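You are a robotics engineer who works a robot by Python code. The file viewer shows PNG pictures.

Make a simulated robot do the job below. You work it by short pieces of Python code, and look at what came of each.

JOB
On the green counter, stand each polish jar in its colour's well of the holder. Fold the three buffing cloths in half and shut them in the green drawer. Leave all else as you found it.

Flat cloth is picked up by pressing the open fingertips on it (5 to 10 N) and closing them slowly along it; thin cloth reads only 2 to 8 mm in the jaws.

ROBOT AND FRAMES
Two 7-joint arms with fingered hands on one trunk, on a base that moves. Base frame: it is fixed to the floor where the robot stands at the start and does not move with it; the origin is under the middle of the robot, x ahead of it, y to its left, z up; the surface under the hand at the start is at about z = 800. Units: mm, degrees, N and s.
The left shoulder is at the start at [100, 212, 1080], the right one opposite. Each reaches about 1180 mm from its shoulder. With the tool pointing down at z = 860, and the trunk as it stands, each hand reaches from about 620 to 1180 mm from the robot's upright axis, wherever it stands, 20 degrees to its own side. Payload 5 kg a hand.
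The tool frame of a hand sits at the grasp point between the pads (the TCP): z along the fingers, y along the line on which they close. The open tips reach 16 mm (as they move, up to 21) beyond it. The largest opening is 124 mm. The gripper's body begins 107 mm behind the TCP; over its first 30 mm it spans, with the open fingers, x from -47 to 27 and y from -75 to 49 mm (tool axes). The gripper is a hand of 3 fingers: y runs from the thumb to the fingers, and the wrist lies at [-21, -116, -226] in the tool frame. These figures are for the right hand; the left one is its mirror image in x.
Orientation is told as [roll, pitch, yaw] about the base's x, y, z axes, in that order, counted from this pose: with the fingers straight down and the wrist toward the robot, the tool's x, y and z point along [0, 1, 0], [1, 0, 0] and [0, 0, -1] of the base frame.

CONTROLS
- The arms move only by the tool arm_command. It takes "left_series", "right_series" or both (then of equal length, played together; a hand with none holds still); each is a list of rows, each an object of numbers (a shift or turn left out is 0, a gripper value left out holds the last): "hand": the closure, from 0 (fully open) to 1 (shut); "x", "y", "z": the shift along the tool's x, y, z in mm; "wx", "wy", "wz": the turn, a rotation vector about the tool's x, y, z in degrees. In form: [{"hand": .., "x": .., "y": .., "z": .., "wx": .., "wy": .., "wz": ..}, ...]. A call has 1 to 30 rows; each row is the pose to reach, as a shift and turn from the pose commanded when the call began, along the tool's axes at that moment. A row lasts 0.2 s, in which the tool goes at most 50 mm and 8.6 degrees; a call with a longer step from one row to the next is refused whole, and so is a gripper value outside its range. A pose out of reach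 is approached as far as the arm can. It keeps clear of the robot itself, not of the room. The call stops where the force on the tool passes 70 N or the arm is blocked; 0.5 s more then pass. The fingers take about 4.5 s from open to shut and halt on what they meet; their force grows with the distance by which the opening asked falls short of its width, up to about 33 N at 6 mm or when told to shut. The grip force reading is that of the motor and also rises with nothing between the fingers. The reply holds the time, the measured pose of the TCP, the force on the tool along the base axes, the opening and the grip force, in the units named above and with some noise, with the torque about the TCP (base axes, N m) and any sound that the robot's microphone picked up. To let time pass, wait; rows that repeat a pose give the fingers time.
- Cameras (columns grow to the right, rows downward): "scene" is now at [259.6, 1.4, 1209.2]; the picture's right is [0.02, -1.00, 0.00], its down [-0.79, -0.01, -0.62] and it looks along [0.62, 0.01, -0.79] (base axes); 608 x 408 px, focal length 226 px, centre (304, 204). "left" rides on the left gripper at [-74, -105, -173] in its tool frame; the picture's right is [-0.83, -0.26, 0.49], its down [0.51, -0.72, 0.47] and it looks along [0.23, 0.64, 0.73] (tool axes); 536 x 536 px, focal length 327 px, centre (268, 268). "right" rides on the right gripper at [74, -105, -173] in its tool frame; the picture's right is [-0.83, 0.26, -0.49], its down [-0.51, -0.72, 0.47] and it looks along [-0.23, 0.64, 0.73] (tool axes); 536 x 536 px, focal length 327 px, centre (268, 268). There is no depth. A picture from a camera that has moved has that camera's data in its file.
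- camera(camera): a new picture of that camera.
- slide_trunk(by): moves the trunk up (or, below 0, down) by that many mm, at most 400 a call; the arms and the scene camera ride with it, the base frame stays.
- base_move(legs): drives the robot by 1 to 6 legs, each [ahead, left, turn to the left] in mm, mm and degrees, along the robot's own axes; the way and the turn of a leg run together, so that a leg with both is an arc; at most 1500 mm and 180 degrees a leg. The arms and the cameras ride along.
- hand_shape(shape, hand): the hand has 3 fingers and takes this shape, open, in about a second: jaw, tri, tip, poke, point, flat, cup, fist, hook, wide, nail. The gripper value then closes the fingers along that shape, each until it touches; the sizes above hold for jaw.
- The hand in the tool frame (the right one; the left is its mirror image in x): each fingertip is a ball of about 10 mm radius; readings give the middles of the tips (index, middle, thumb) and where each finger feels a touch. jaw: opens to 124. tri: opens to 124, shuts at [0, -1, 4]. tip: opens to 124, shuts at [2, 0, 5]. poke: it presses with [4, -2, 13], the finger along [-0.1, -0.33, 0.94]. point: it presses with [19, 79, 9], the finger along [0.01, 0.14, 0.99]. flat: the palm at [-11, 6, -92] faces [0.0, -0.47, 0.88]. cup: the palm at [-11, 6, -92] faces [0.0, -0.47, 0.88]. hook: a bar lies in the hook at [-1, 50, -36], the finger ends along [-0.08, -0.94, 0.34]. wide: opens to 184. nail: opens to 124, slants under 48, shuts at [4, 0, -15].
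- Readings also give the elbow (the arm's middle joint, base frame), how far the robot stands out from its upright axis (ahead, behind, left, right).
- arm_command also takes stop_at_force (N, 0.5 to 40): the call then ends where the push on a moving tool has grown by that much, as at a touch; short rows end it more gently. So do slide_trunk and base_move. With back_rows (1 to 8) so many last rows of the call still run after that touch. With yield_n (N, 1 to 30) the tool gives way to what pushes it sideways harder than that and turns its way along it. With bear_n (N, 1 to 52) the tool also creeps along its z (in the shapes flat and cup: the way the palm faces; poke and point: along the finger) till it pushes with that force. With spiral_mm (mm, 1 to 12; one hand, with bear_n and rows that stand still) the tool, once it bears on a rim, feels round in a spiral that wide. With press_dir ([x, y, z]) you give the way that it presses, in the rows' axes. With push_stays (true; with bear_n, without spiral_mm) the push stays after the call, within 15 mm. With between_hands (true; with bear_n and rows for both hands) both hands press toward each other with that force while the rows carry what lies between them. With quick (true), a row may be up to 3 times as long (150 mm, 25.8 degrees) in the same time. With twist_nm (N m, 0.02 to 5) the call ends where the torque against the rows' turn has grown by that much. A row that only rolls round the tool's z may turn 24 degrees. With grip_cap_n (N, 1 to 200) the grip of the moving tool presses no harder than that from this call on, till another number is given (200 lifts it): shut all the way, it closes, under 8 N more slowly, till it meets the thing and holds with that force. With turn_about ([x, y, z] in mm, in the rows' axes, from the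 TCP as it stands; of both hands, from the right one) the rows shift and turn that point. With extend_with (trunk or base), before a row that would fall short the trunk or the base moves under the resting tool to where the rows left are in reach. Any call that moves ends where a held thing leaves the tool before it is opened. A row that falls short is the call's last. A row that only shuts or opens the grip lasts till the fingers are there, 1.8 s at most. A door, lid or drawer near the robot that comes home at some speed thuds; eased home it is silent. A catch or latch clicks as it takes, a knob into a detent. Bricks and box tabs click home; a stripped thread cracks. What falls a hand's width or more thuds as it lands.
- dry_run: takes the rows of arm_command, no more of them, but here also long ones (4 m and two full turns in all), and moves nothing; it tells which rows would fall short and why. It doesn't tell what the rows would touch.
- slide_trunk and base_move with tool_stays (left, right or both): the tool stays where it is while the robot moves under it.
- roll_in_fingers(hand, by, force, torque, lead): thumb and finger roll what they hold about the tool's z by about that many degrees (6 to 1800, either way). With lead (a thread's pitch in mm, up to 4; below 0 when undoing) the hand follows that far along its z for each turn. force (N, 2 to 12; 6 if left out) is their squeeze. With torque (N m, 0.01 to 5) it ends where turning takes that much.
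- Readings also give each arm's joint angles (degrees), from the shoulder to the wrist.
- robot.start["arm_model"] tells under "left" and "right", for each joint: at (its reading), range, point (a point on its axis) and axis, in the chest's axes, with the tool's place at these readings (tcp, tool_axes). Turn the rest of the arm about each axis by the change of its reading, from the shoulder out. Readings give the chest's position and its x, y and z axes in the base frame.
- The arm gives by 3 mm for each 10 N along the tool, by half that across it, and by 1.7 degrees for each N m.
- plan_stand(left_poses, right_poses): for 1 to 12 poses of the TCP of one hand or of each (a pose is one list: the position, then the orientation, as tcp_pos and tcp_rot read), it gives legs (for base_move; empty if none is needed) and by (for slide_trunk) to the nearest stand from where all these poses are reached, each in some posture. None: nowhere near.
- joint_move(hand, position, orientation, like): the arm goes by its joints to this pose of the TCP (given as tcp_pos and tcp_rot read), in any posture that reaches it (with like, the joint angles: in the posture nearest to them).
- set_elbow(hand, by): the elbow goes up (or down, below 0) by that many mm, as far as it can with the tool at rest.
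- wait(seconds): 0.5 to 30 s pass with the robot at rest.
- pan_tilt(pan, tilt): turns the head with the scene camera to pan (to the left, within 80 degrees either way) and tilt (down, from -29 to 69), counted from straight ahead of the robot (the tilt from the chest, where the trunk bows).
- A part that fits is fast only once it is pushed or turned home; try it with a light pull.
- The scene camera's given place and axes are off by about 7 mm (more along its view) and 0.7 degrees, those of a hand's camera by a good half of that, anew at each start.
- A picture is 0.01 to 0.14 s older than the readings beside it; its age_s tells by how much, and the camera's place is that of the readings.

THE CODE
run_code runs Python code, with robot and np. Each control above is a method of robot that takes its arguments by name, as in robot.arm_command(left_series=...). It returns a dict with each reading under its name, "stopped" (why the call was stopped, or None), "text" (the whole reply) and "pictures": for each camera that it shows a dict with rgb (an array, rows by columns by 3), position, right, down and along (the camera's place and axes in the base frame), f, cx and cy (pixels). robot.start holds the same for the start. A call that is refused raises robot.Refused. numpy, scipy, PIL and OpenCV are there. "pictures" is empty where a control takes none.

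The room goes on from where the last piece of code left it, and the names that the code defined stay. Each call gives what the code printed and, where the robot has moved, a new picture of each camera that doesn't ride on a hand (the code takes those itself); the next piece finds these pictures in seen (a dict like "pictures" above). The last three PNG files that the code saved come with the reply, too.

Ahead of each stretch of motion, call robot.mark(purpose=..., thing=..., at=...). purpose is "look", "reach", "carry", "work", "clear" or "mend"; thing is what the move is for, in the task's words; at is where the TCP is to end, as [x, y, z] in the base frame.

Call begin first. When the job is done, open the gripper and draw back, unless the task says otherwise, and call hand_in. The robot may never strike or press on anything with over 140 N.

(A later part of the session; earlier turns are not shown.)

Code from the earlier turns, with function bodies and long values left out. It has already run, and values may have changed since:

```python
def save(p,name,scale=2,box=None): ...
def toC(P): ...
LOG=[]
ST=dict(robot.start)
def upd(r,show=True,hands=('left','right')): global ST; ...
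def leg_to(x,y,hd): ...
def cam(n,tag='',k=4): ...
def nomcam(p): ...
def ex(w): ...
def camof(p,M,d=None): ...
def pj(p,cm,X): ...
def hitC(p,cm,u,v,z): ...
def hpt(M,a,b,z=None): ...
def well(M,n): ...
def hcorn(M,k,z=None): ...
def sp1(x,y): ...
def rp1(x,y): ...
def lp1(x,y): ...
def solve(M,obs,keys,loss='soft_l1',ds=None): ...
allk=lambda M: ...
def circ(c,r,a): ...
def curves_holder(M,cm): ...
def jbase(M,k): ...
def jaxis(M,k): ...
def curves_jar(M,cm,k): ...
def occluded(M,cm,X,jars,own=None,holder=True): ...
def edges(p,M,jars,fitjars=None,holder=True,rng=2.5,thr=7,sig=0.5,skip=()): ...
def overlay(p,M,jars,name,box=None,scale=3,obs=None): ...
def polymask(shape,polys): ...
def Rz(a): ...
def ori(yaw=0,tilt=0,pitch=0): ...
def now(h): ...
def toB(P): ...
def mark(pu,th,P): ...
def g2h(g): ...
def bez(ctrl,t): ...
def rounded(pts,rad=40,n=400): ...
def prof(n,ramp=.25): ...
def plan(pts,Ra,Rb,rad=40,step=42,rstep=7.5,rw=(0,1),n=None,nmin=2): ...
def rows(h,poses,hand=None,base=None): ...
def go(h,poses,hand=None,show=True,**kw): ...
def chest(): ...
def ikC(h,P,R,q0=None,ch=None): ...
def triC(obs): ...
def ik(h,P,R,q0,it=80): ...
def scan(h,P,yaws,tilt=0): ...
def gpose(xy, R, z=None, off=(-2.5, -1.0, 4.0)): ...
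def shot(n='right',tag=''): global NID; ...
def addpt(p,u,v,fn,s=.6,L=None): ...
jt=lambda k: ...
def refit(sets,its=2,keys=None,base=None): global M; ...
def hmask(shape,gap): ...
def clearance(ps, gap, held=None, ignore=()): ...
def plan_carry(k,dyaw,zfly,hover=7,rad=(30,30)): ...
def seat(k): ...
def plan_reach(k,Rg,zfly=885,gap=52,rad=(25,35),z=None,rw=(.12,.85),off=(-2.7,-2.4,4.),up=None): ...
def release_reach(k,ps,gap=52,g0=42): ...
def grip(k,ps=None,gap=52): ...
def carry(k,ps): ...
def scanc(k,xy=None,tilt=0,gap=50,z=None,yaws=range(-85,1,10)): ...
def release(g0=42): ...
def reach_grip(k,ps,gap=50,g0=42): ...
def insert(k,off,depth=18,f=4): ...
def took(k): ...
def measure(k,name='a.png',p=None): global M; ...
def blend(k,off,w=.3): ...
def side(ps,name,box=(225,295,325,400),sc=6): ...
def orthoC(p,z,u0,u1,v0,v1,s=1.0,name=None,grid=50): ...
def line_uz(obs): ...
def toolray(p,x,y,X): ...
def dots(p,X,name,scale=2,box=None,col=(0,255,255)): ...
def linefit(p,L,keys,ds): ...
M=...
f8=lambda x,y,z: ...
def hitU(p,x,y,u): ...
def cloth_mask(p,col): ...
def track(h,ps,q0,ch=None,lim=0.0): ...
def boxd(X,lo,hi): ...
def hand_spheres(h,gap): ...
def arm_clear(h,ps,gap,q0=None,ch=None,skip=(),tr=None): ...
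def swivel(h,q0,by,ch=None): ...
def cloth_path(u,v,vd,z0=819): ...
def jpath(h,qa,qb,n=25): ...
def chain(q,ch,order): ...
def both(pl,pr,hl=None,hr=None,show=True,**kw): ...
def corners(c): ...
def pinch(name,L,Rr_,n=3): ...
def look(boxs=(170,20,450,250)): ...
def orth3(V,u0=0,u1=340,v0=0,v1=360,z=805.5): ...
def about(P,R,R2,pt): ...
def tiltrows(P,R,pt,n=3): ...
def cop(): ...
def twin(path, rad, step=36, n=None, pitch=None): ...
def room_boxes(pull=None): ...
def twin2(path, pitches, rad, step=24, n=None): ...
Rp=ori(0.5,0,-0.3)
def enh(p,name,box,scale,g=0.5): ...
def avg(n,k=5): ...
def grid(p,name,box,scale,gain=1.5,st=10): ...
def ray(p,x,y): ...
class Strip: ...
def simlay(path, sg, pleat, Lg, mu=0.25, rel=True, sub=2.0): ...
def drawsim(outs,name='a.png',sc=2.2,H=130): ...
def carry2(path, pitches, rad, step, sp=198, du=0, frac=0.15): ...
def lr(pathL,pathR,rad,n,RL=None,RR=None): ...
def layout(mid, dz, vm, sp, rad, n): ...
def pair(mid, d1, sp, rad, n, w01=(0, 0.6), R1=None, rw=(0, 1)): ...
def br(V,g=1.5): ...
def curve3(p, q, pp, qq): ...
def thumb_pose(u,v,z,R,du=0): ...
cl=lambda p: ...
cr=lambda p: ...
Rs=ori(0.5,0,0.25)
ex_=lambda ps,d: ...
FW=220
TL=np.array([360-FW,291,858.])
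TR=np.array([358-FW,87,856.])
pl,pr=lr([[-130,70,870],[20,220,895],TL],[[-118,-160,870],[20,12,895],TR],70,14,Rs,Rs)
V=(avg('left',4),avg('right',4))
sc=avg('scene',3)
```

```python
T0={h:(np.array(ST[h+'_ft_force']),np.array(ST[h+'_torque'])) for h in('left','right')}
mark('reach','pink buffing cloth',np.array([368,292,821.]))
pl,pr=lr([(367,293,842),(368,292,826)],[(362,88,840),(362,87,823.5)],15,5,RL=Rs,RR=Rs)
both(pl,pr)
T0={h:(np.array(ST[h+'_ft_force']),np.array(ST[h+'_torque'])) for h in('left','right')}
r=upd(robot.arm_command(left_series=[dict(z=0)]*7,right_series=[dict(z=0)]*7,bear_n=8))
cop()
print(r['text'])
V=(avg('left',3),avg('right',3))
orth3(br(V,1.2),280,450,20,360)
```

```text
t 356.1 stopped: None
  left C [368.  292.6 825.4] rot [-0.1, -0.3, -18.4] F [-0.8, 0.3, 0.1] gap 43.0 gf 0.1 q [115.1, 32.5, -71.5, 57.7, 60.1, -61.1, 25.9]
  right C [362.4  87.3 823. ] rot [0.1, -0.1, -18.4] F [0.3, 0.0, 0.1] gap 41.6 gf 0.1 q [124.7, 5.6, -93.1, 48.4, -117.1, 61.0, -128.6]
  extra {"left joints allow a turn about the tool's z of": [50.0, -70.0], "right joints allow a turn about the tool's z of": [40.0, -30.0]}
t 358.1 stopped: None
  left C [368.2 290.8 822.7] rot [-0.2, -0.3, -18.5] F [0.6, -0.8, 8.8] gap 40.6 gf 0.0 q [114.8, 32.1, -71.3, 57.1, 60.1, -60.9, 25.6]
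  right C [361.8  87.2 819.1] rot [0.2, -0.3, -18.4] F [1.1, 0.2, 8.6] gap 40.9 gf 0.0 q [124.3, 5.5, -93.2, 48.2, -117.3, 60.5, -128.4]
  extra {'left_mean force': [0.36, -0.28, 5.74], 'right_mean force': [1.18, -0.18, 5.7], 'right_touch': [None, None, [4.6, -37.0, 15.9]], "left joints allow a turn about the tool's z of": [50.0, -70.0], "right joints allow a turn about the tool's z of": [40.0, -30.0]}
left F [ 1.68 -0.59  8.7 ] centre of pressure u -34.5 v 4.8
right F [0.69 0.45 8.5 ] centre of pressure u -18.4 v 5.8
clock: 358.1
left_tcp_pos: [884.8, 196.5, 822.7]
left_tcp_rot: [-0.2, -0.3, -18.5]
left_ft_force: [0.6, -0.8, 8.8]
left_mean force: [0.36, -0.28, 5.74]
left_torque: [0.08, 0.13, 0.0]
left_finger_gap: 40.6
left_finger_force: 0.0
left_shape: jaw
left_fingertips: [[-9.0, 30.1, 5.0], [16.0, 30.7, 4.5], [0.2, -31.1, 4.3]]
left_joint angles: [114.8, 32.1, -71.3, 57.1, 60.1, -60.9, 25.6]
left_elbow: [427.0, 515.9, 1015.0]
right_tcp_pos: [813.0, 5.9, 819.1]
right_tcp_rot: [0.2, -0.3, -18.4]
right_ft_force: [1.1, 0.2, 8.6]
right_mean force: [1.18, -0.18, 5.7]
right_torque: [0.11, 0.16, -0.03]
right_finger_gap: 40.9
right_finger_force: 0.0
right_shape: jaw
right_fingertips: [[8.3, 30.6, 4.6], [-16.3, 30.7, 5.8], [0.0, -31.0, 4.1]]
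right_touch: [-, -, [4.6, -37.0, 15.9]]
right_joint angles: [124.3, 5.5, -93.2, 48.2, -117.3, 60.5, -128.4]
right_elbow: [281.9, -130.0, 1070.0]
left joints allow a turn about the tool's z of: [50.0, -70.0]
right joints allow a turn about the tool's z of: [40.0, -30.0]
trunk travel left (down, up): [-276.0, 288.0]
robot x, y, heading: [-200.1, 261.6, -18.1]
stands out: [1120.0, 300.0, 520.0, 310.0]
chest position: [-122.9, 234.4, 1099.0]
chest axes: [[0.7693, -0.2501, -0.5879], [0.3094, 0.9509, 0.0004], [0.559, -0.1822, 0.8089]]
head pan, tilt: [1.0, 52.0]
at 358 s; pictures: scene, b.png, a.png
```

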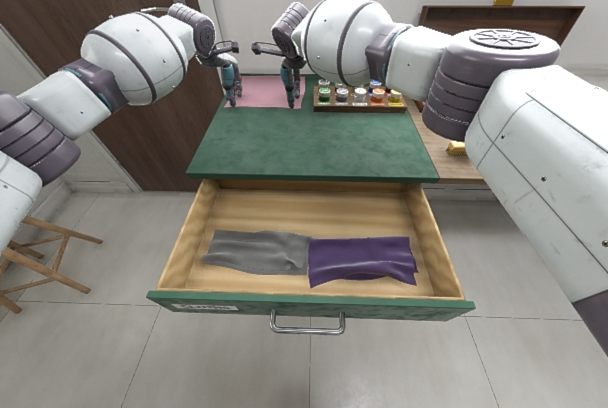

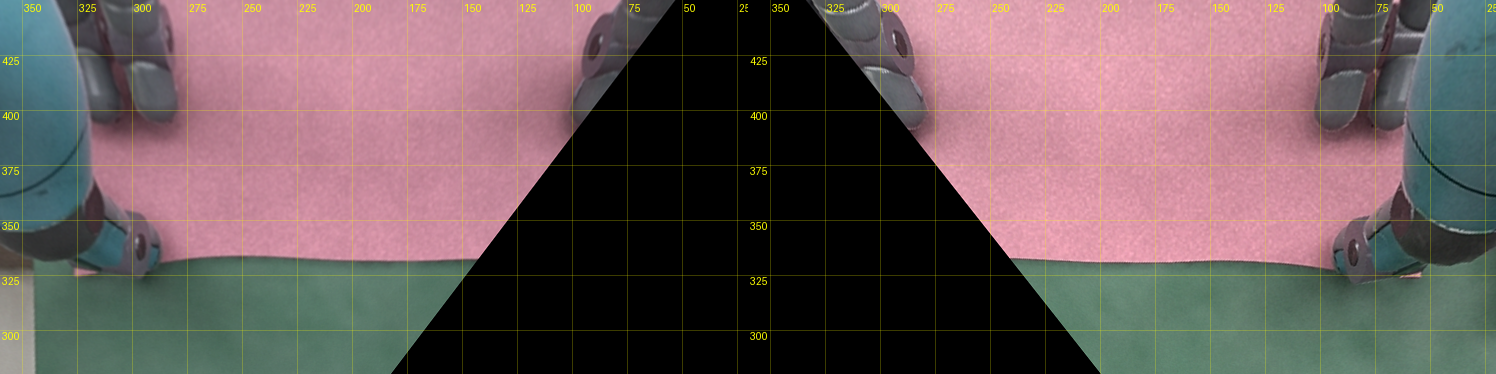

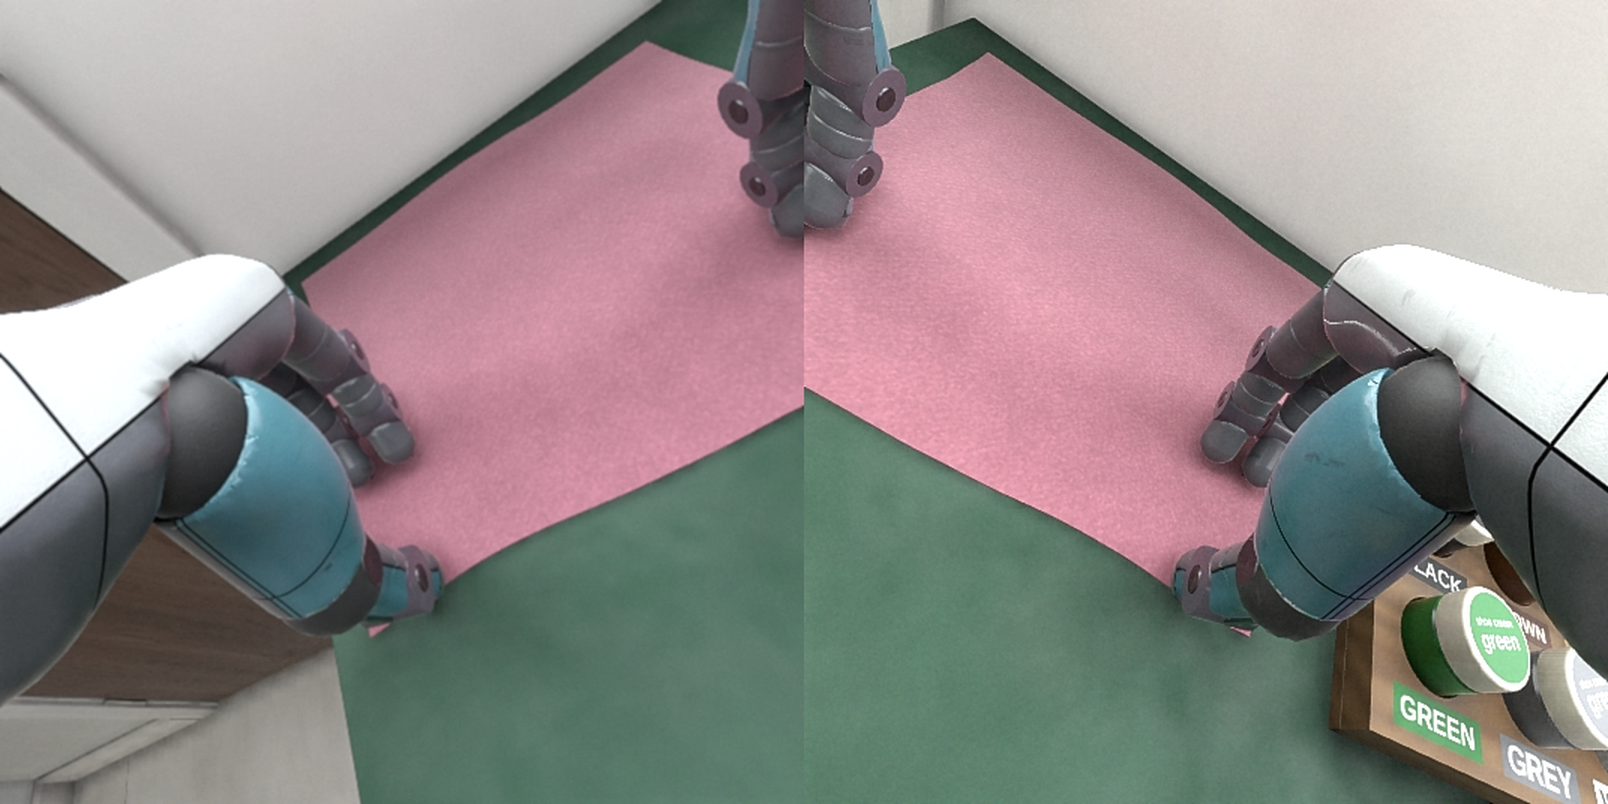

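```python
for i,l in enumerate(LOG):
    if 'left_mean force' in l or 'right_mean force' in l:
        if l['clock']>190:
            print(i,l['clock'],[(h[0],np.round(toC(l[h+'_tcp_pos']),1).tolist(),l[h+'_tcp_rot'][:2],l[h+'_ft_force'],l[h+'_torque'],l[h+'_finger_gap'],l.get(h+'_touch')) for h in('left','right') if h+'_tcp_pos' in l])
grid(V[0],'a.png',(220,330,340,450),7,1.3); grid(V[1],'b.png',(210,330,330,450),7,1.3)
```

```text
70 190.6 [('l', [-158.4, 247.0, 691.5], [0.0, -0.4], [0.1, -1.0, 6.5], [-0.02, -0.08, 0.02], 8.0, None), ('r', [-170.7, 49.7, 691.0], [-0.1, -0.2], [1.4, -0.4, 7.4], [0.03, -0.04, 0.08], 8.4, None)]
71 192.5 [('l', [-157.2, 246.9, 688.7], [0.1, -0.1], [0.6, -0.9, 2.7], [0.03, -0.04, -0.01], 42.7, None), ('r', [-170.4, 49.6, 688.5], [-0.2, 0.0], [1.0, -0.2, 3.1], [0.02, -0.01, 0.04], 38.8, None)]
74 199.9 [('l', [-148.0, 242.2, 692.3], [0.1, 0.1], [-0.2, -0.1, 6.1], [0.04, -0.05, 0.02], 0.0, None), ('r', [-159.6, 44.5, 692.9], [-0.1, 0.0], [0.8, 0.5, 6.3], [0.17, 0.03, 0.06], 0.0, None)]
79 217.3 [('l', [-160.9, 103.6, 896.3], [-61.9, 0.1], [-0.2, 0.2, 0.6], [-0.07, -0.01, 0.03], 0.0, None), ('r', [-156.1, 50.3, 1090.2], [-0.2, 0.4], [0.2, -0.3, -0.8], [0.07, 0.03, 0.07], 0.0, None)]
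84 236.0 [('l', [90.8, 258.5, 819.3], [0.2, 0.3], [-1.3, 1.1, 5.6], [-0.06, -0.09, 0.01], 2.4, None), ('r', [82.7, 57.5, 819.2], [0.2, 0.4], [-0.7, 0.6, 4.7], [0.1, -0.06, 0.06], 2.8, None)]
88 246.4 [('l', [96.4, 260.0, 820.7], [0.1, -0.1], [0.7, -0.4, 5.8], [0.0, -0.15, 0.05], 8.0, None), ('r', [90.9, 59.3, 818.2], [-0.3, 0.1], [-0.2, -0.3, 5.5], [0.03, 0.0, 0.05], 3.5, None)]
94 265.8 [('l', [-139.9, 242.2, 693.0], [0.0, -1.0], [-0.6, 0.0, 3.5], [0.04, 0.01, 0.02], 33.2, None), ('r', [-155.9, 43.9, 695.4], [-0.2, -0.9], [0.1, -0.4, 1.5], [0.03, 0.04, 0.02], 32.5, None)]
95 267.8 [('l', [-139.8, 241.8, 691.4], [0.1, 0.4], [-0.2, 0.3, 6.2], [0.0, -0.18, 0.0], 24.1, None), ('r', [-155.3, 44.8, 692.8], [-0.2, 0.9], [0.7, -0.4, 4.9], [0.06, 0.06, 0.03], 25.9, None)]
100 281.4 [('l', [76.4, -44.3, 821.2], [-0.4, 0.0], [0.4, -0.8, 3.4], [0.02, -0.14, -0.04], 1.8, None), ('r', [69.9, -244.0, 818.4], [-0.3, 0.4], [-0.9, -0.9, 2.4], [-0.01, 0.01, 0.02], 0.3, None)]
102 284.5 [('l', [76.0, -44.9, 821.6], [0.2, -0.5], [-1.1, 0.6, 7.7], [0.07, 0.02, 0.02], 42.0, None), ('r', [66.1, -243.7, 819.0], [0.2, -0.6], [-0.4, -0.3, 5.2], [0.06, 0.13, 0.02], 32.2, [None, None, [3.6, -29.8, 16.1]])]
103 288.1 [('l', [76.4, -44.7, 819.7], [0.0, -0.4], [-0.2, -1.8, 7.9], [-0.08, -0.24, 0.03], 12.6, None), ('r', [66.5, -242.3, 819.4], [0.5, -0.5], [1.6, 1.0, 9.3], [0.09, 0.01, 0.02], 0.0, None)]
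110 308.8 [('l', [-204.8, -30.9, 704.0], [0.0, 0.5], [-0.5, -0.2, 0.0], [0.01, -0.09, 0.02], 4.5, None), ('r', [-139.3, -230.4, 692.9], [-0.2, 0.4], [0.0, -0.6, 4.3], [0.0, -0.06, 0.04], 37.4, None)]
112 311.7 [('l', [-204.8, -30.8, 704.2], [0.0, 0.5], [-0.6, -0.1, 0.0], [-0.01, -0.11, 0.02], 4.5, None), ('r', [-133.0, -224.4, 692.6], [-0.2, -0.2], [-0.9, -0.6, 5.7], [0.02, -0.02, 0.04], 24.8, None)]
120 328.2 [('l', [-159.2, 120.3, 860.4], [0.1, 0.8], [-0.5, 0.2, -0.2], [-0.04, -0.1, -0.01], 40.9, None), ('r', [-185.4, -135.7, 697.5], [-0.3, 0.0], [0.3, -0.1, 0.3], [0.03, 0.05, 0.01], 22.4, None)]
125 338.9 [('l', [-174.0, -20.9, 699.3], [-17.2, -6.8], [-0.3, 0.0, -0.3], [-0.02, -0.06, 0.01], 118.3, None), ('r', [-162.3, -201.0, 698.9], [-6.9, -7.0], [0.3, -0.1, 0.4], [0.03, 0.05, 0.0], 123.5, None)]
126 340.1 [('l', [-173.5, -22.0, 695.9], [-17.3, -6.6], [-0.2, 0.2, 3.2], [0.12, 0.18, 0.0], 118.3, None), ('r', [-162.5, -201.0, 697.5], [-6.9, -6.7], [1.1, -0.2, 4.5], [0.12, 0.34, -0.01], 118.3, None)]
133 358.1 [('l', [368.2, 290.8, 822.7], [-0.2, -0.3], [0.6, -0.8, 8.8], [0.08, 0.13, 0.0], 40.6, None), ('r', [361.8, 87.2, 819.1], [0.2, -0.3], [1.1, 0.2, 8.6], [0.11, 0.16, -0.03], 40.9, [None, None, [4.6, -37.0, 15.9]])]
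at 358 s; pictures: a.png, b.png
```

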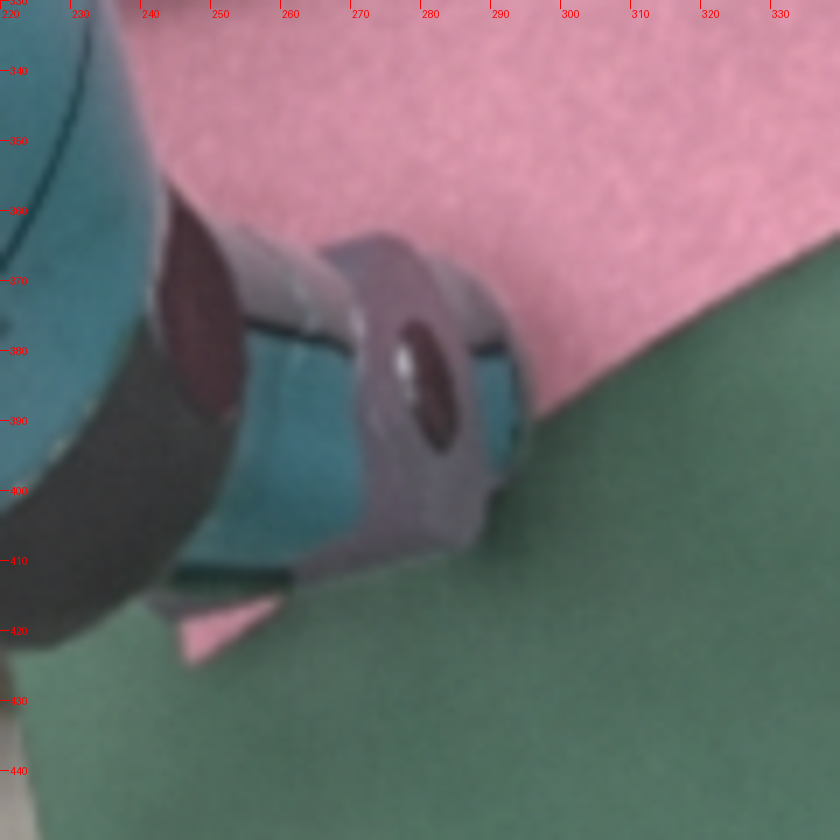

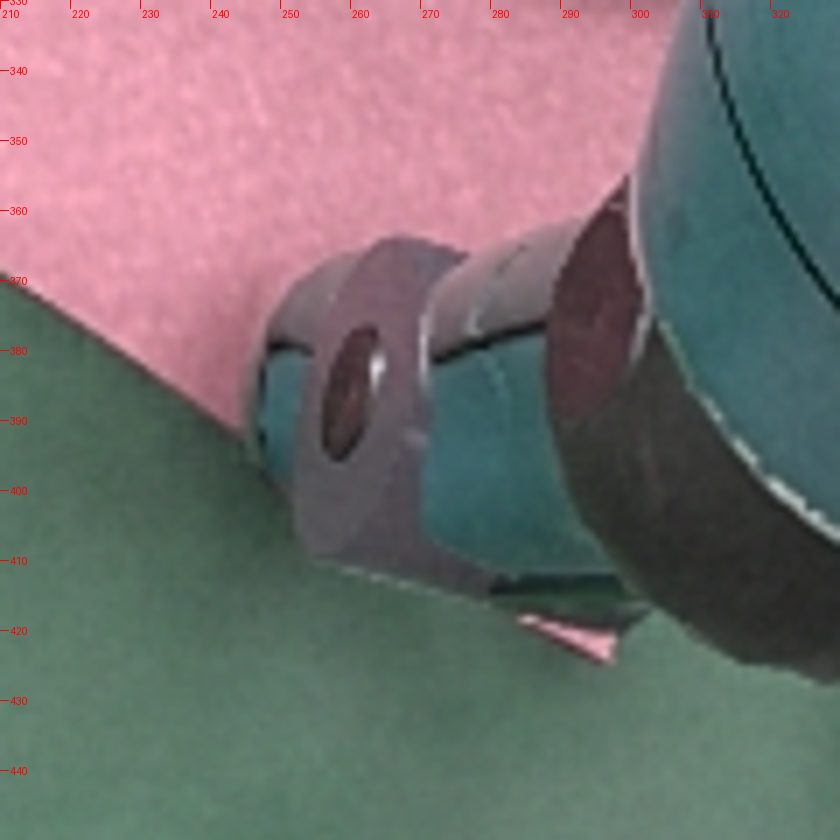

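```python
for p,h,pts in((V[0],'left',[(297,389.5),(310,380),(260,415.5),(247,424.5)]),(V[1],'right',[(243,392.5),(230,382.5),(284,418.5),(297,424.5)])):
    P,R=now(h); cm=camof(p,M)
    for x,y in pts:
        X=hitC(p,cm,x,y,P[2]-15.5)
        print(h,np.round(X,1),np.round(R.T@(X-P),1))
for i in (98,99,101,82,83,86,87):
    l=LOG[i]; print(i,l['clock'],[(h[0],np.round(toC(l[h+'_tcp_pos']),1).tolist(),l[h+'_tcp_rot'][:2],l[h+'_finger_gap']) for h in('left','right') if h+'_tcp_pos' in l])
```

```text
left [330.1 286.2 807.2] [ -4.3 -38.2  15.3]
left [331.9 276.3 807.2] [-14.1 -36.5  15.4]
left [325.6 314.7 807.2] [ 24.3 -42.5  15.2]
left [324.1 325.  807.2] [ 34.6 -44.   15.1]
right [327.5  93.5 803.6] [  6.5 -34.4  15.3]
right [329.3 103.3 803.6] [ 16.3 -32.5  15.4]
right [324.5  62.8 803.6] [-24.1 -37.6  15.2]
right [324.7  53.1 803.6] [-33.8 -37.5  15.2]
98 275.8 [('l', [74.5, -45.7, 843.3], [0.2, 0.6], 38.1), ('r', [70.7, -249.8, 841.9], [0.2, 0.2], 39.5)]
99 276.6 [('l', [76.9, -43.6, 826.9], [-0.3, 0.2], 38.1), ('r', [70.3, -245.1, 824.3], [-0.3, 0.1], 39.5)]
101 282.7 [('l', [76.1, -44.8, 827.0], [-0.2, -0.4], 41.3), ('r', [70.6, -244.4, 825.5], [0.2, -0.6], 39.5)]
82 231.2 [('l', [87.5, 261.9, 841.1], [-0.2, 0.0], 25.5), ('r', [86.7, 50.0, 839.4], [-0.4, 0.0], 29.0)]
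83 232.0 [('l', [91.6, 258.4, 827.1], [0.3, 0.5], 25.5), ('r', [83.6, 57.2, 825.4], [0.1, 0.6], 29.0)]
86 240.5 [('l', [89.7, 259.9, 838.6], [-0.1, 0.3], 40.2), ('r', [90.8, 59.9, 835.7], [0.2, 0.4], 38.5)]
87 241.4 [('l', [96.4, 260.5, 826.9], [0.3, 0.2], 40.2), ('r', [91.4, 58.7, 825.5], [-0.3, 0.3], 38.5)]
at 358 s; pictures: none, as the robot has not moved
```

```python
(P,R),(Pr,Rr)=now('left'),now('right')
RL_=R@ex([0.35,0,0])   # pitch a little toward the fingers
print(np.round(RL_[:,1],4),np.round(R[:,1],4))
```

```text
[ 1.    0.01 -0.  ] [1.   0.01 0.01]
at 358 s; pictures: none, as the robot has not moved
```

```python
r=upd(robot.arm_command(left_series=[dict(z=-4,wx=0.2),dict(z=-4,y=0.5,wx=0.35)],right_series=[dict(z=-5.5,y=0.5),dict(z=-5.5,y=4.5)]))
r=upd(robot.arm_command(left_series=[dict(z=0)]*6,right_series=[dict(z=0)]*6,bear_n=8))
cop()
```

```text
t 359.0 stopped: None
  left C [369.2 291.8 823. ] rot [0.0, -0.3, -18.5] F [-0.1, 0.4, 2.9] gap 45.1 gf 4.2 q [114.9, 32.2, -71.3, 57.3, 59.8, -61.1, 25.8]
  right C [365.9  87.5 819.5] rot [0.1, 0.0, -18.4] F [-0.2, -0.2, -0.1] gap 42.7 gf 0.0 q [124.4, 4.9, -93.0, 46.9, -116.8, 60.5, -129.3]
  extra {"left joints allow a turn about the tool's z of": [50.0, -60.0], "right joints allow a turn about the tool's z of": [40.0, -30.0]}
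t 360.8 stopped: None
  left C [369.5 291.1 822.2] rot [0.0, -0.7, -18.6] F [2.8, -1.3, 8.0] gap 30.1 gf 0.6 q [114.6, 32.1, -71.2, 57.2, 59.6, -60.6, 25.7]
  right C [366.5  87.3 819. ] rot [0.1, -0.4, -18.3] F [0.1, -0.2, 9.1] gap 39.5 gf 0.0 q [124.3, 4.9, -93.1, 46.8, -117.1, 60.0, -129.3]
  extra {'left_mean force': [1.97, -1.01, 6.33], 'right_mean force': [0.62, -0.15, 7.0], 'right_touch': [None, None, [4.9, -35.8, 16.5]], "left joints allow a turn about the tool's z of": [50.0, -70.0], "right joints allow a turn about the tool's z of": [40.0, -30.0]}
left F [ 3.92 -0.35  7.9 ] centre of pressure u 16.5 v 8.8
right F [-0.12 -0.25  9.  ] centre of pressure u 12.1 v 3.3
at 361 s; pictures: scene
```

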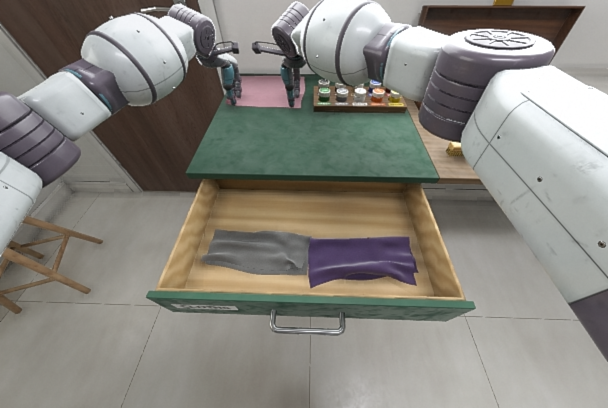

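```python
print(ST['left_fingertips'],ST['right_fingertips'])
V=(avg('left',3),avg('right',3))
orth3(br(V,1.2),280,450,20,360)
grid(V[0],'c.png',(190,250,350,450),5,1.3)
```

```text
[[-9.5, 23.0, 3.7], [15.4, 23.4, 5.3], [-0.7, -23.3, 3.2]] [[8.3, 29.8, 5.4], [-15.7, 29.9, 5.4], [0.9, -31.1, 4.6]]
at 361 s; pictures: b.png, a.png, c.png
```

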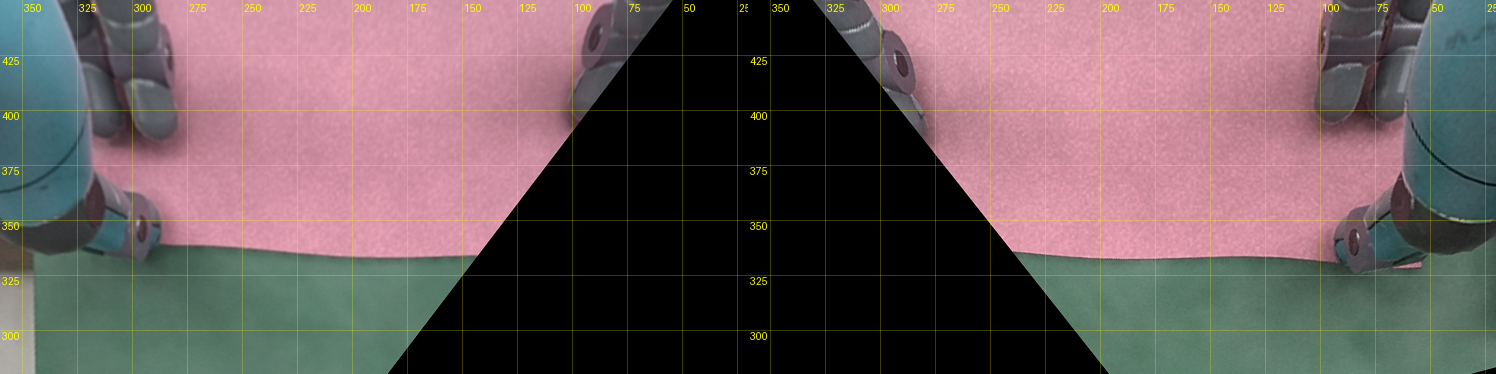

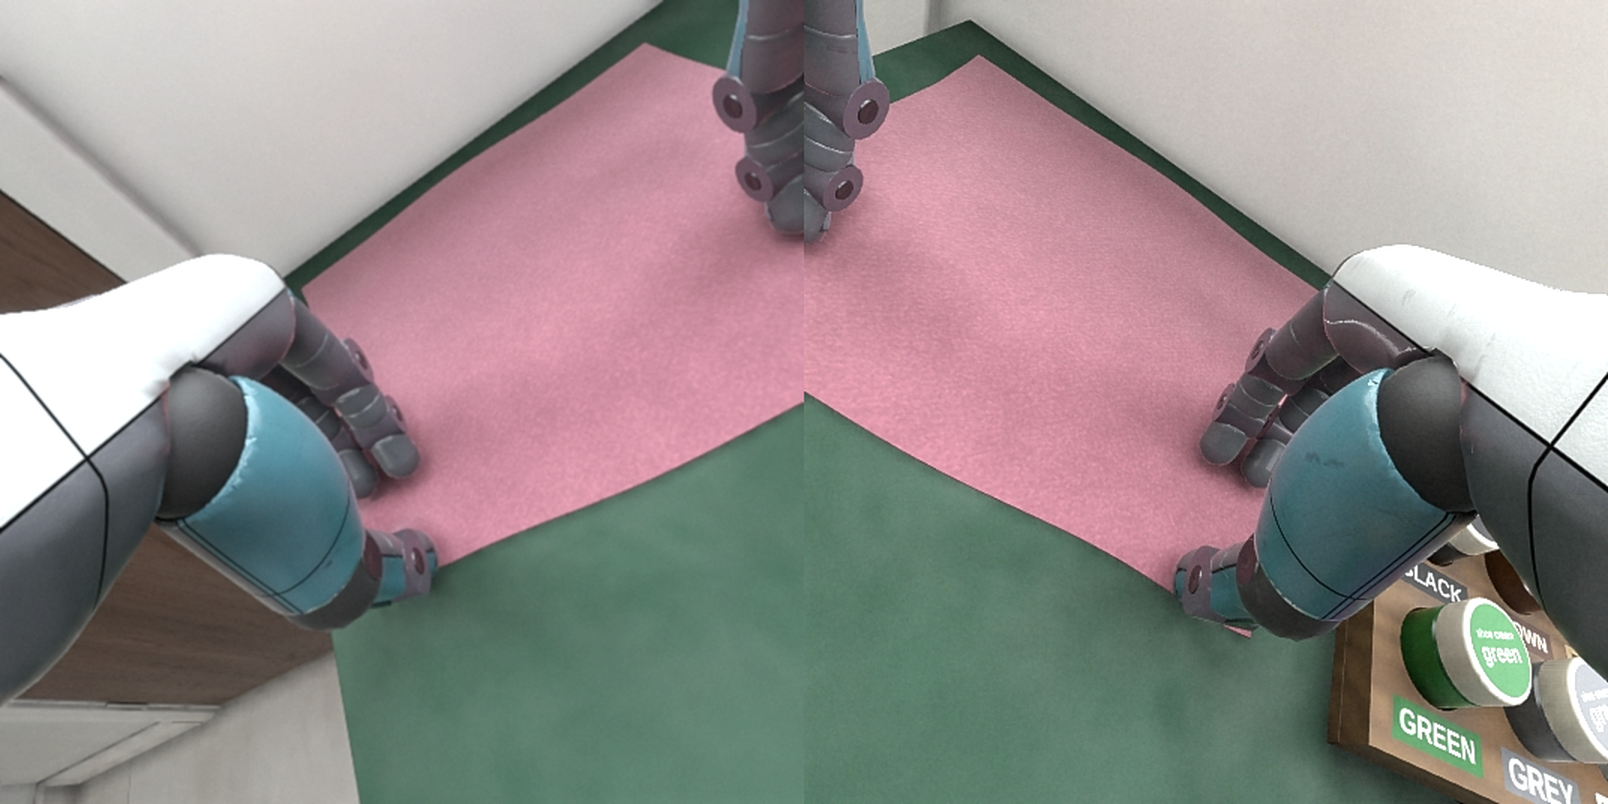

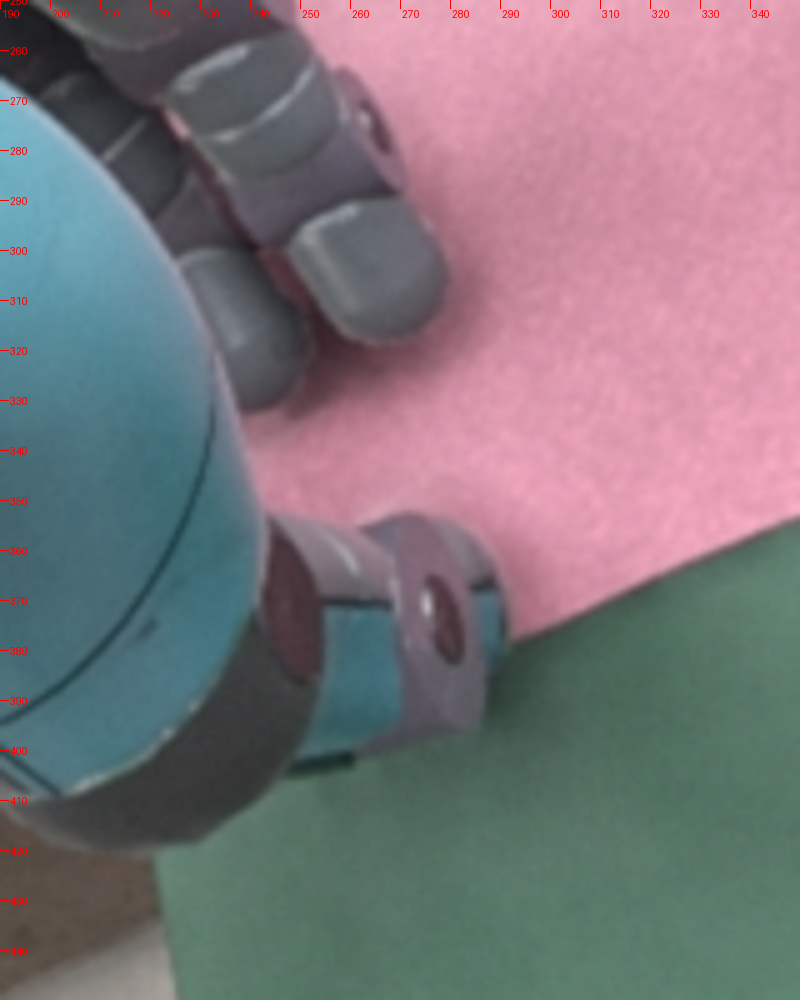

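```python
mark('work','pink buffing cloth',np.array([369,291,821.]))
r=upd(robot.arm_command(left_series=[dict(hand=1.0)]*3,right_series=[dict(hand=1.0)]*3,bear_n=8))
mark('carry','pink buffing cloth',np.array([345,288,858.]))
pl,pr=lr([(368,290.5,836),(345,288,858)],[(365.5,88,833),(343,90,855.5)],12,6,RL=Rp,RR=Rp)
both(pl,pr)
V=(avg('left',3),avg('right',3))
orth3(br(V,1.2),280,620,20,360)
```

```text
t 364.8 stopped: None
  left C [369.3 291.  821.5] rot [0.0, -0.4, -18.6] F [1.0, -0.6, 8.4] gap 0.0 gf 33.1 q [114.6, 32.0, -71.1, 57.0, 59.7, -60.9, 25.4]
  right C [366.   86.6 817.6] rot [0.2, -0.4, -18.5] F [-0.6, -0.5, 6.2] gap 11.5 gf 33.1 q [124.2, 5.0, -93.1, 46.9, -117.2, 60.0, -129.1]
  extra {'left_mean force': [0.48, -0.22, 8.51], 'right_mean force': [0.26, 0.1, 5.26], "left joints allow a turn about the tool's z of": [50.0, -70.0], "right joints allow a turn about the tool's z of": [40.0, -30.0]}
t 366.1 stopped: stopped in row 5 (left hand): the held thing left the tool; the commanded pose is now the measured one
  left C [349.1 289.3 848.3] rot [0.0, 0.6, -18.0] F [-0.8, 0.1, 0.0] gap 0.0 gf 33.1 q [115.5, 34.3, -70.3, 62.4, 59.4, -65.1, 28.1]
  right C [348.6  89.3 846.7] rot [0.1, 0.2, -18.4] F [0.2, -0.4, -0.2] gap 11.2 gf 33.3 q [126.3, 7.1, -92.9, 52.5, -116.7, 63.4, -126.9]
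  extra {"left joints allow a turn about the tool's z of": [60.0, -60.0], "right joints allow a turn about the tool's z of": [50.0, -30.0], 'stopped in row 5 (left hand)': 'the held thing left the tool; the commanded pose is now the measured one'}
at 367 s; pictures: scene, b.png, a.png
```

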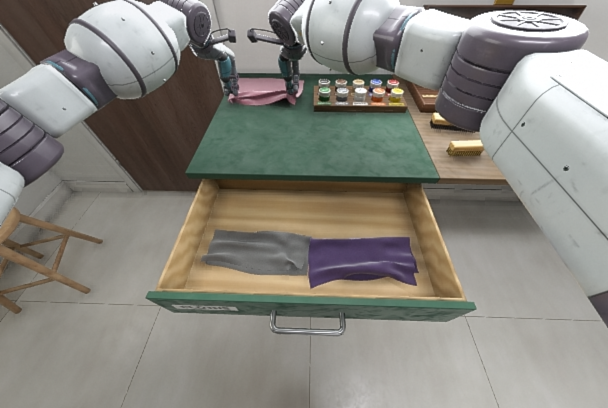

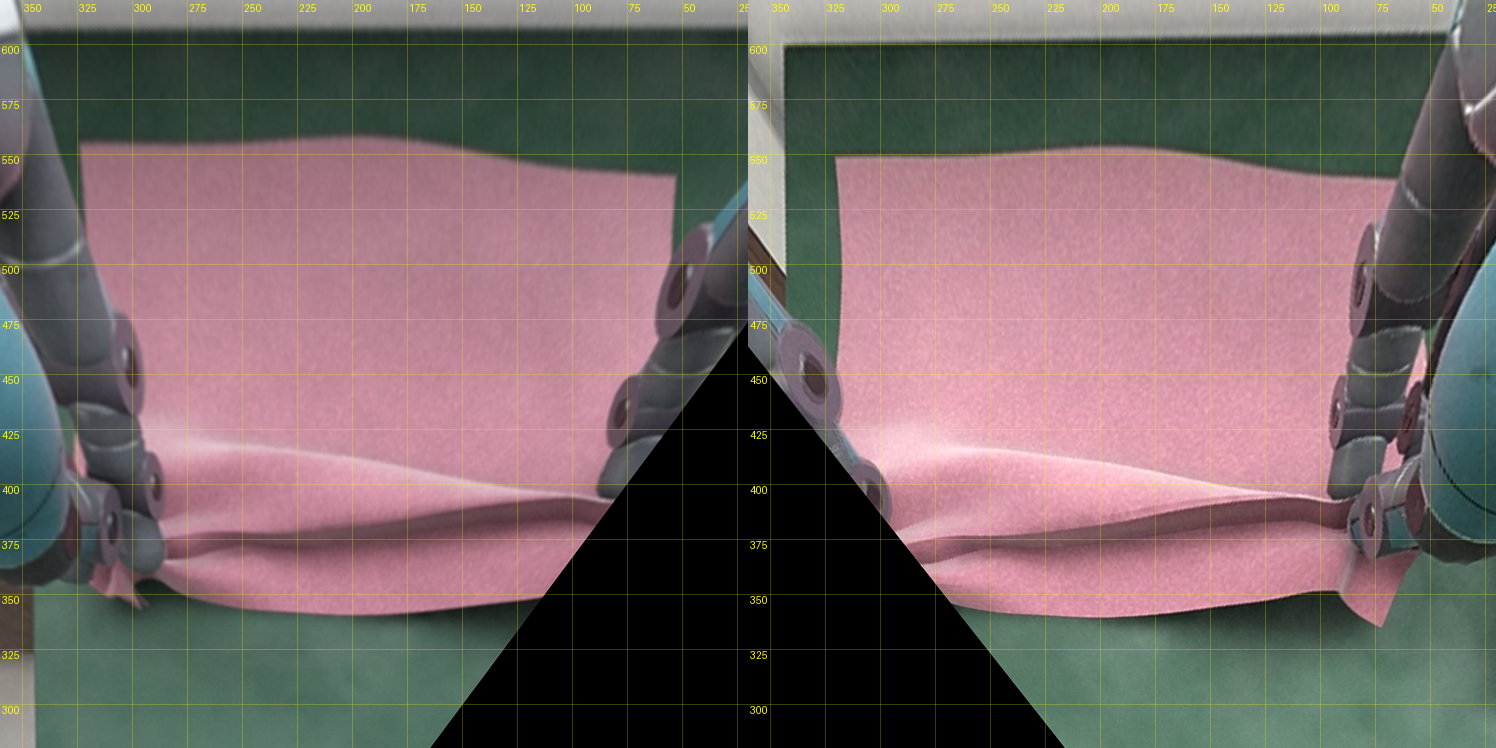

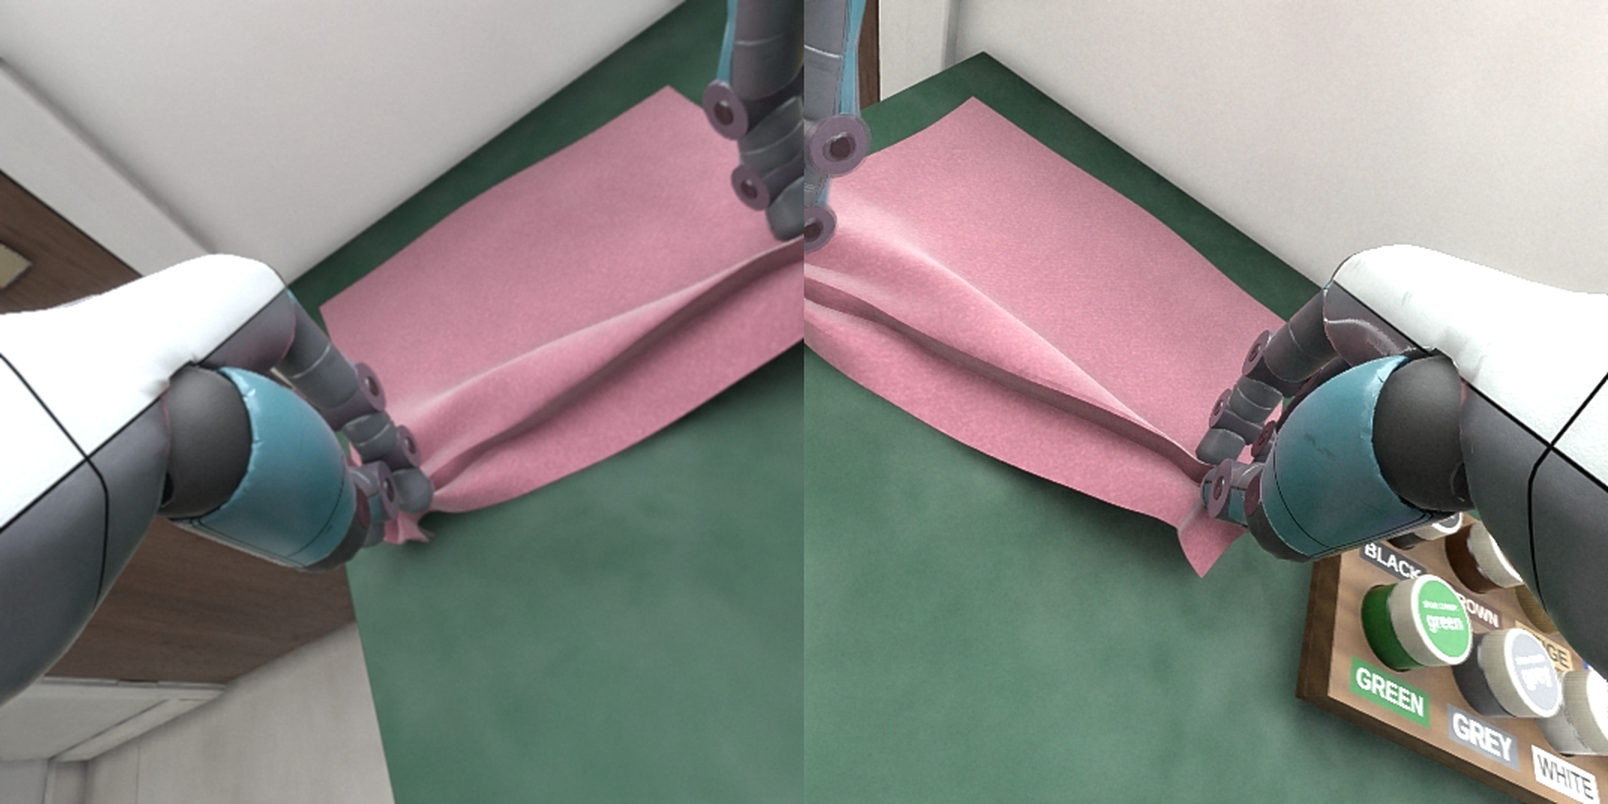

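```python
print(ST['left_fingertips'],ST['right_fingertips'])
sc=avg('scene',8)
grid(sc,'a.png',(205,55,325,125),11,1.3)
grid(V[0],'b.png',(200,250,360,400),6,1.3)
grid(V[1],'c.png',(0,90,160,260),6,1.3)
```

```text
[[-10.1, 3.1, 2.3], [15.9, -2.6, -2.3], [2.5, 9.5, -4.0]] [[9.6, 23.2, 3.2], [-16.0, 18.0, 3.2], [0.9, 7.1, -1.0]]
at 368 s; pictures: a.png, b.png, c.png
```

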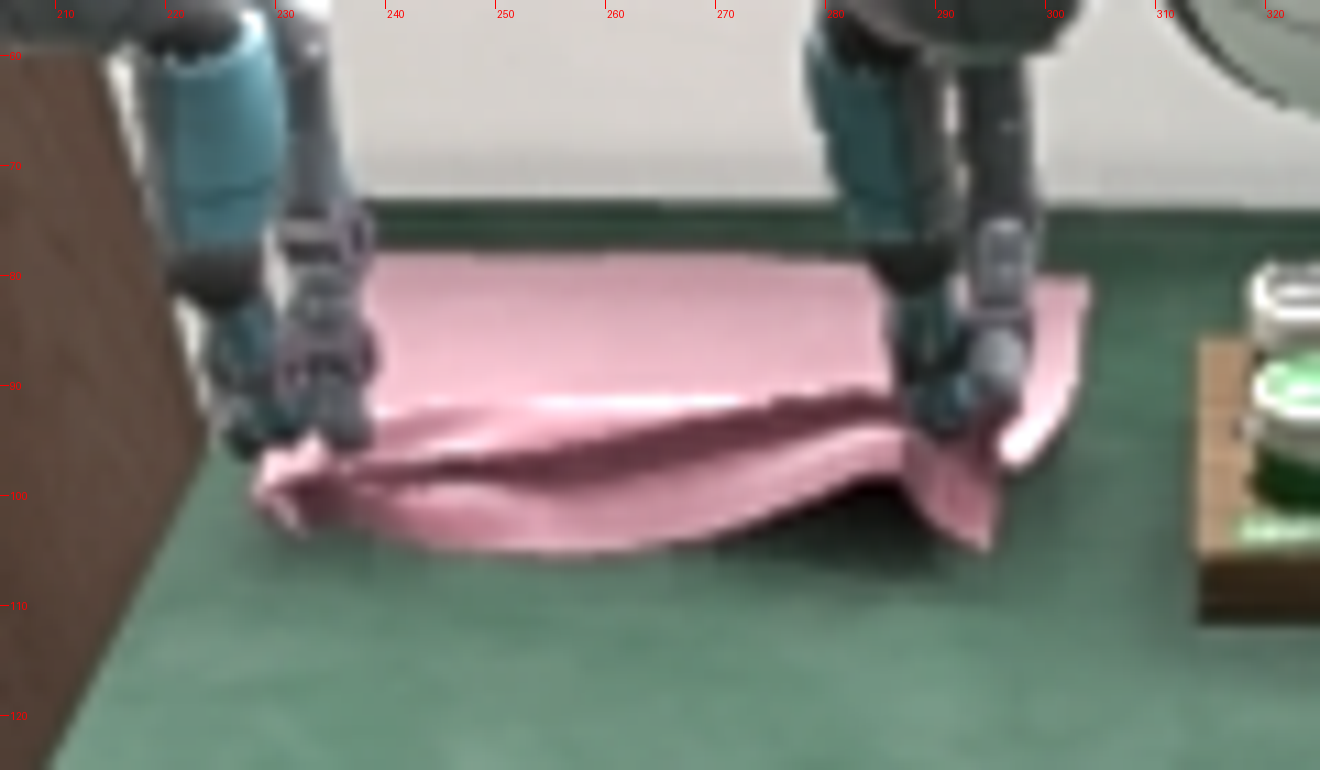

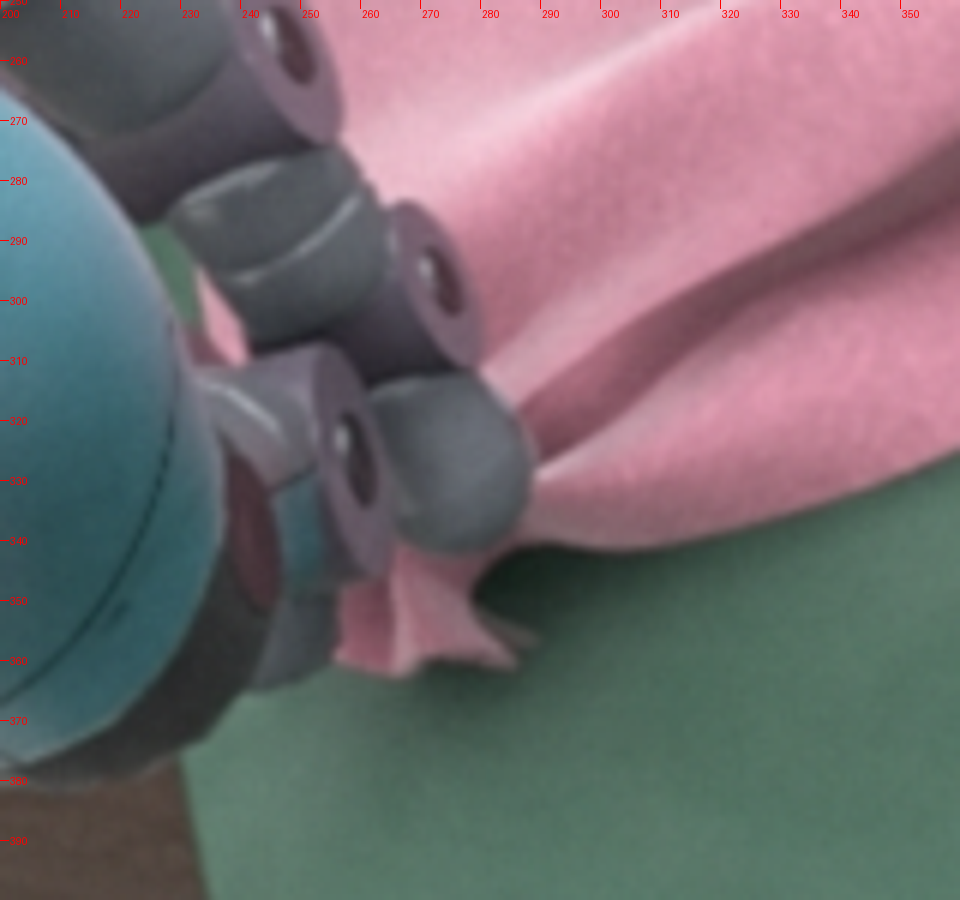

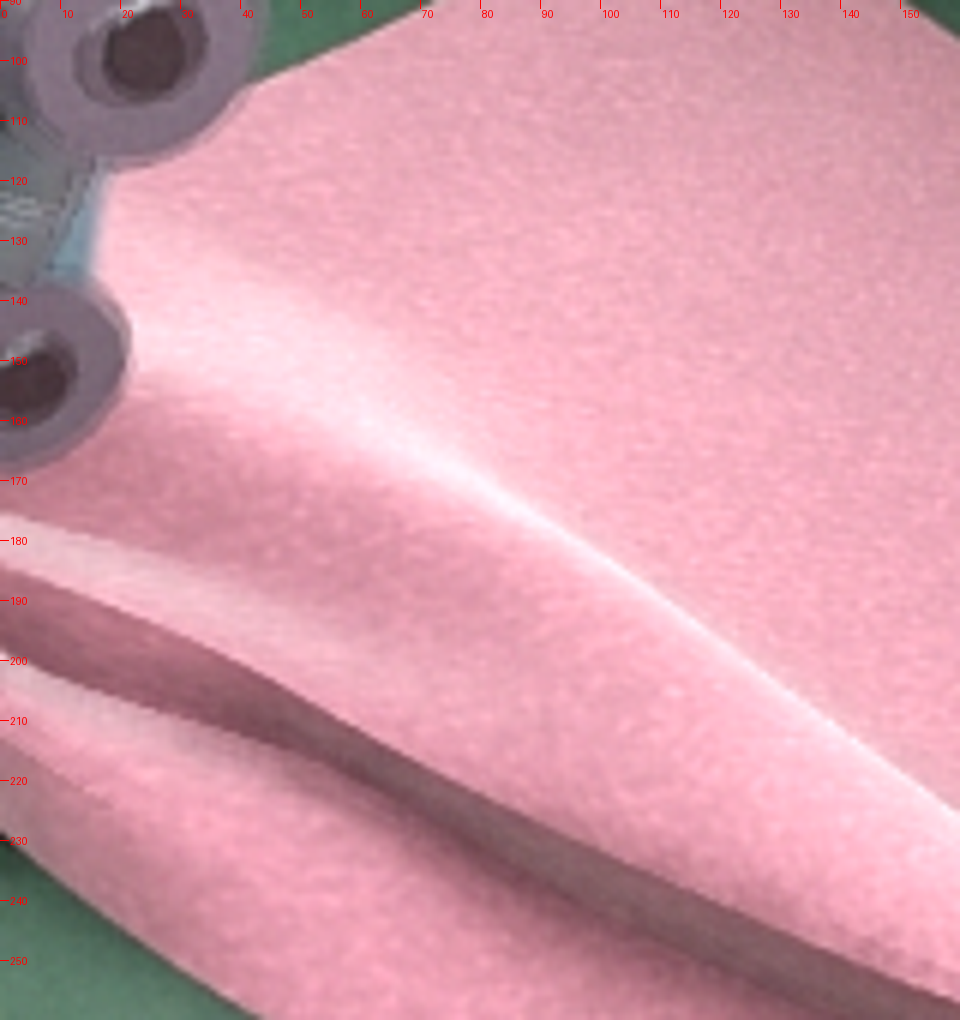

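```python
print(triC([(sc,232.5,103.5),(V[0],286,360.5)]))
print(triC([(sc,228,99),(V[0],256,359)]))
print(triC([(sc,295,105),(V[1],265,384)]))
# hem points seen by both hand cameras: project left-camera hem onto several heights and compare with the right camera
def edge_pts(p,xs,y0,y1):
    a=p['rgb'].astype(float); m=(a[...,0]-a[...,1])>15; out=[]
    for x in xs:
        ys=np.where(m[y0:y1,x])[0]
        if len(ys): out.append((x,y0+ys.max()+.5))
    return out
def projC(p,X):
    R,o=camof(p,M); d=R.T@(X-o); return p['cx']+p['f']*d[0]/d[2],p['cy']+p['f']*d[1]/d[2]
es=np.array(edge_pts(sc,range(234,288),90,115))
for x,y in edge_pts(V[0],[290,300,320,350,400,450,500],200,380):
    cm=camof(V[0],M); best=None
    for z in np.arange(800,850,.5):
        X=hitC(V[0],cm,x,y,z); a,b=projC(sc,X); e=abs(b-np.interp(a,es[:,0],es[:,1]))
        if best is None or e<best[0]: best=(e,np.round(X,1))
    print(x,y,best)
```

```text
(array([341.69, 294.85, 809.01]), array([0.4, 0.4]))
(array([346.89, 309.89, 822.55]), array([0.9, 0.9]))
(array([333.48,  74.43, 811.72]), array([0.7, 0.7]))
290 338.5 (np.float64(0.04074666987776254), array([355.8, 286.1, 809. ]))
300 340.5 (np.float64(0.041930394664220216), array([349.9, 278.8, 810.5]))
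320 337.5 (np.float64(0.015132135073145037), array([346.6, 265. , 807. ]))
350 328.5 (np.float64(0.04309738641950389), array([343.1, 243.1, 805.5]))
400 306.5 (np.float64(0.007706375041024671), array([339.9, 206.9, 808. ]))
450 280.5 (np.float64(0.051299349642960124), array([338.2, 173.5, 813. ]))
500 248.5 (np.float64(0.05236316903463489), array([338.4, 142.8, 821. ]))
at 368 s; pictures: none, as the robot has not moved
```

```python
mark('mend','pink buffing cloth',np.array([358,294,852.]))
P,R=now('left')
go('left',plan([P,np.array([360,296,858.])],R,Rp,n=6),hand=g2h(44))
V=(avg('left',4),avg('right',4)); sc=avg('scene',8)
print(ST['left_fingertips'])
orth3(br(V,1.2),280,620,20,360)
grid(V[0],'c.png',(200,240,380,420),6,1.3)
```

```text
t 369.9 stopped: None
  left C [360.2 296.4 857.1] rot [-0.1, 0.3, -18.1] F [-0.4, -0.1, -0.2] gap 42.0 gf 0.1 q [116.3, 33.4, -69.7, 59.6, 60.0, -64.8, 26.0]
  extra {"left joints allow a turn about the tool's z of": [50.0, -70.0]}
[[-8.7, 32.4, 4.6], [15.8, 32.1, 5.1], [1.9, -33.2, 3.5]]
at 370 s; pictures: scene, b.png, a.png, c.png
```

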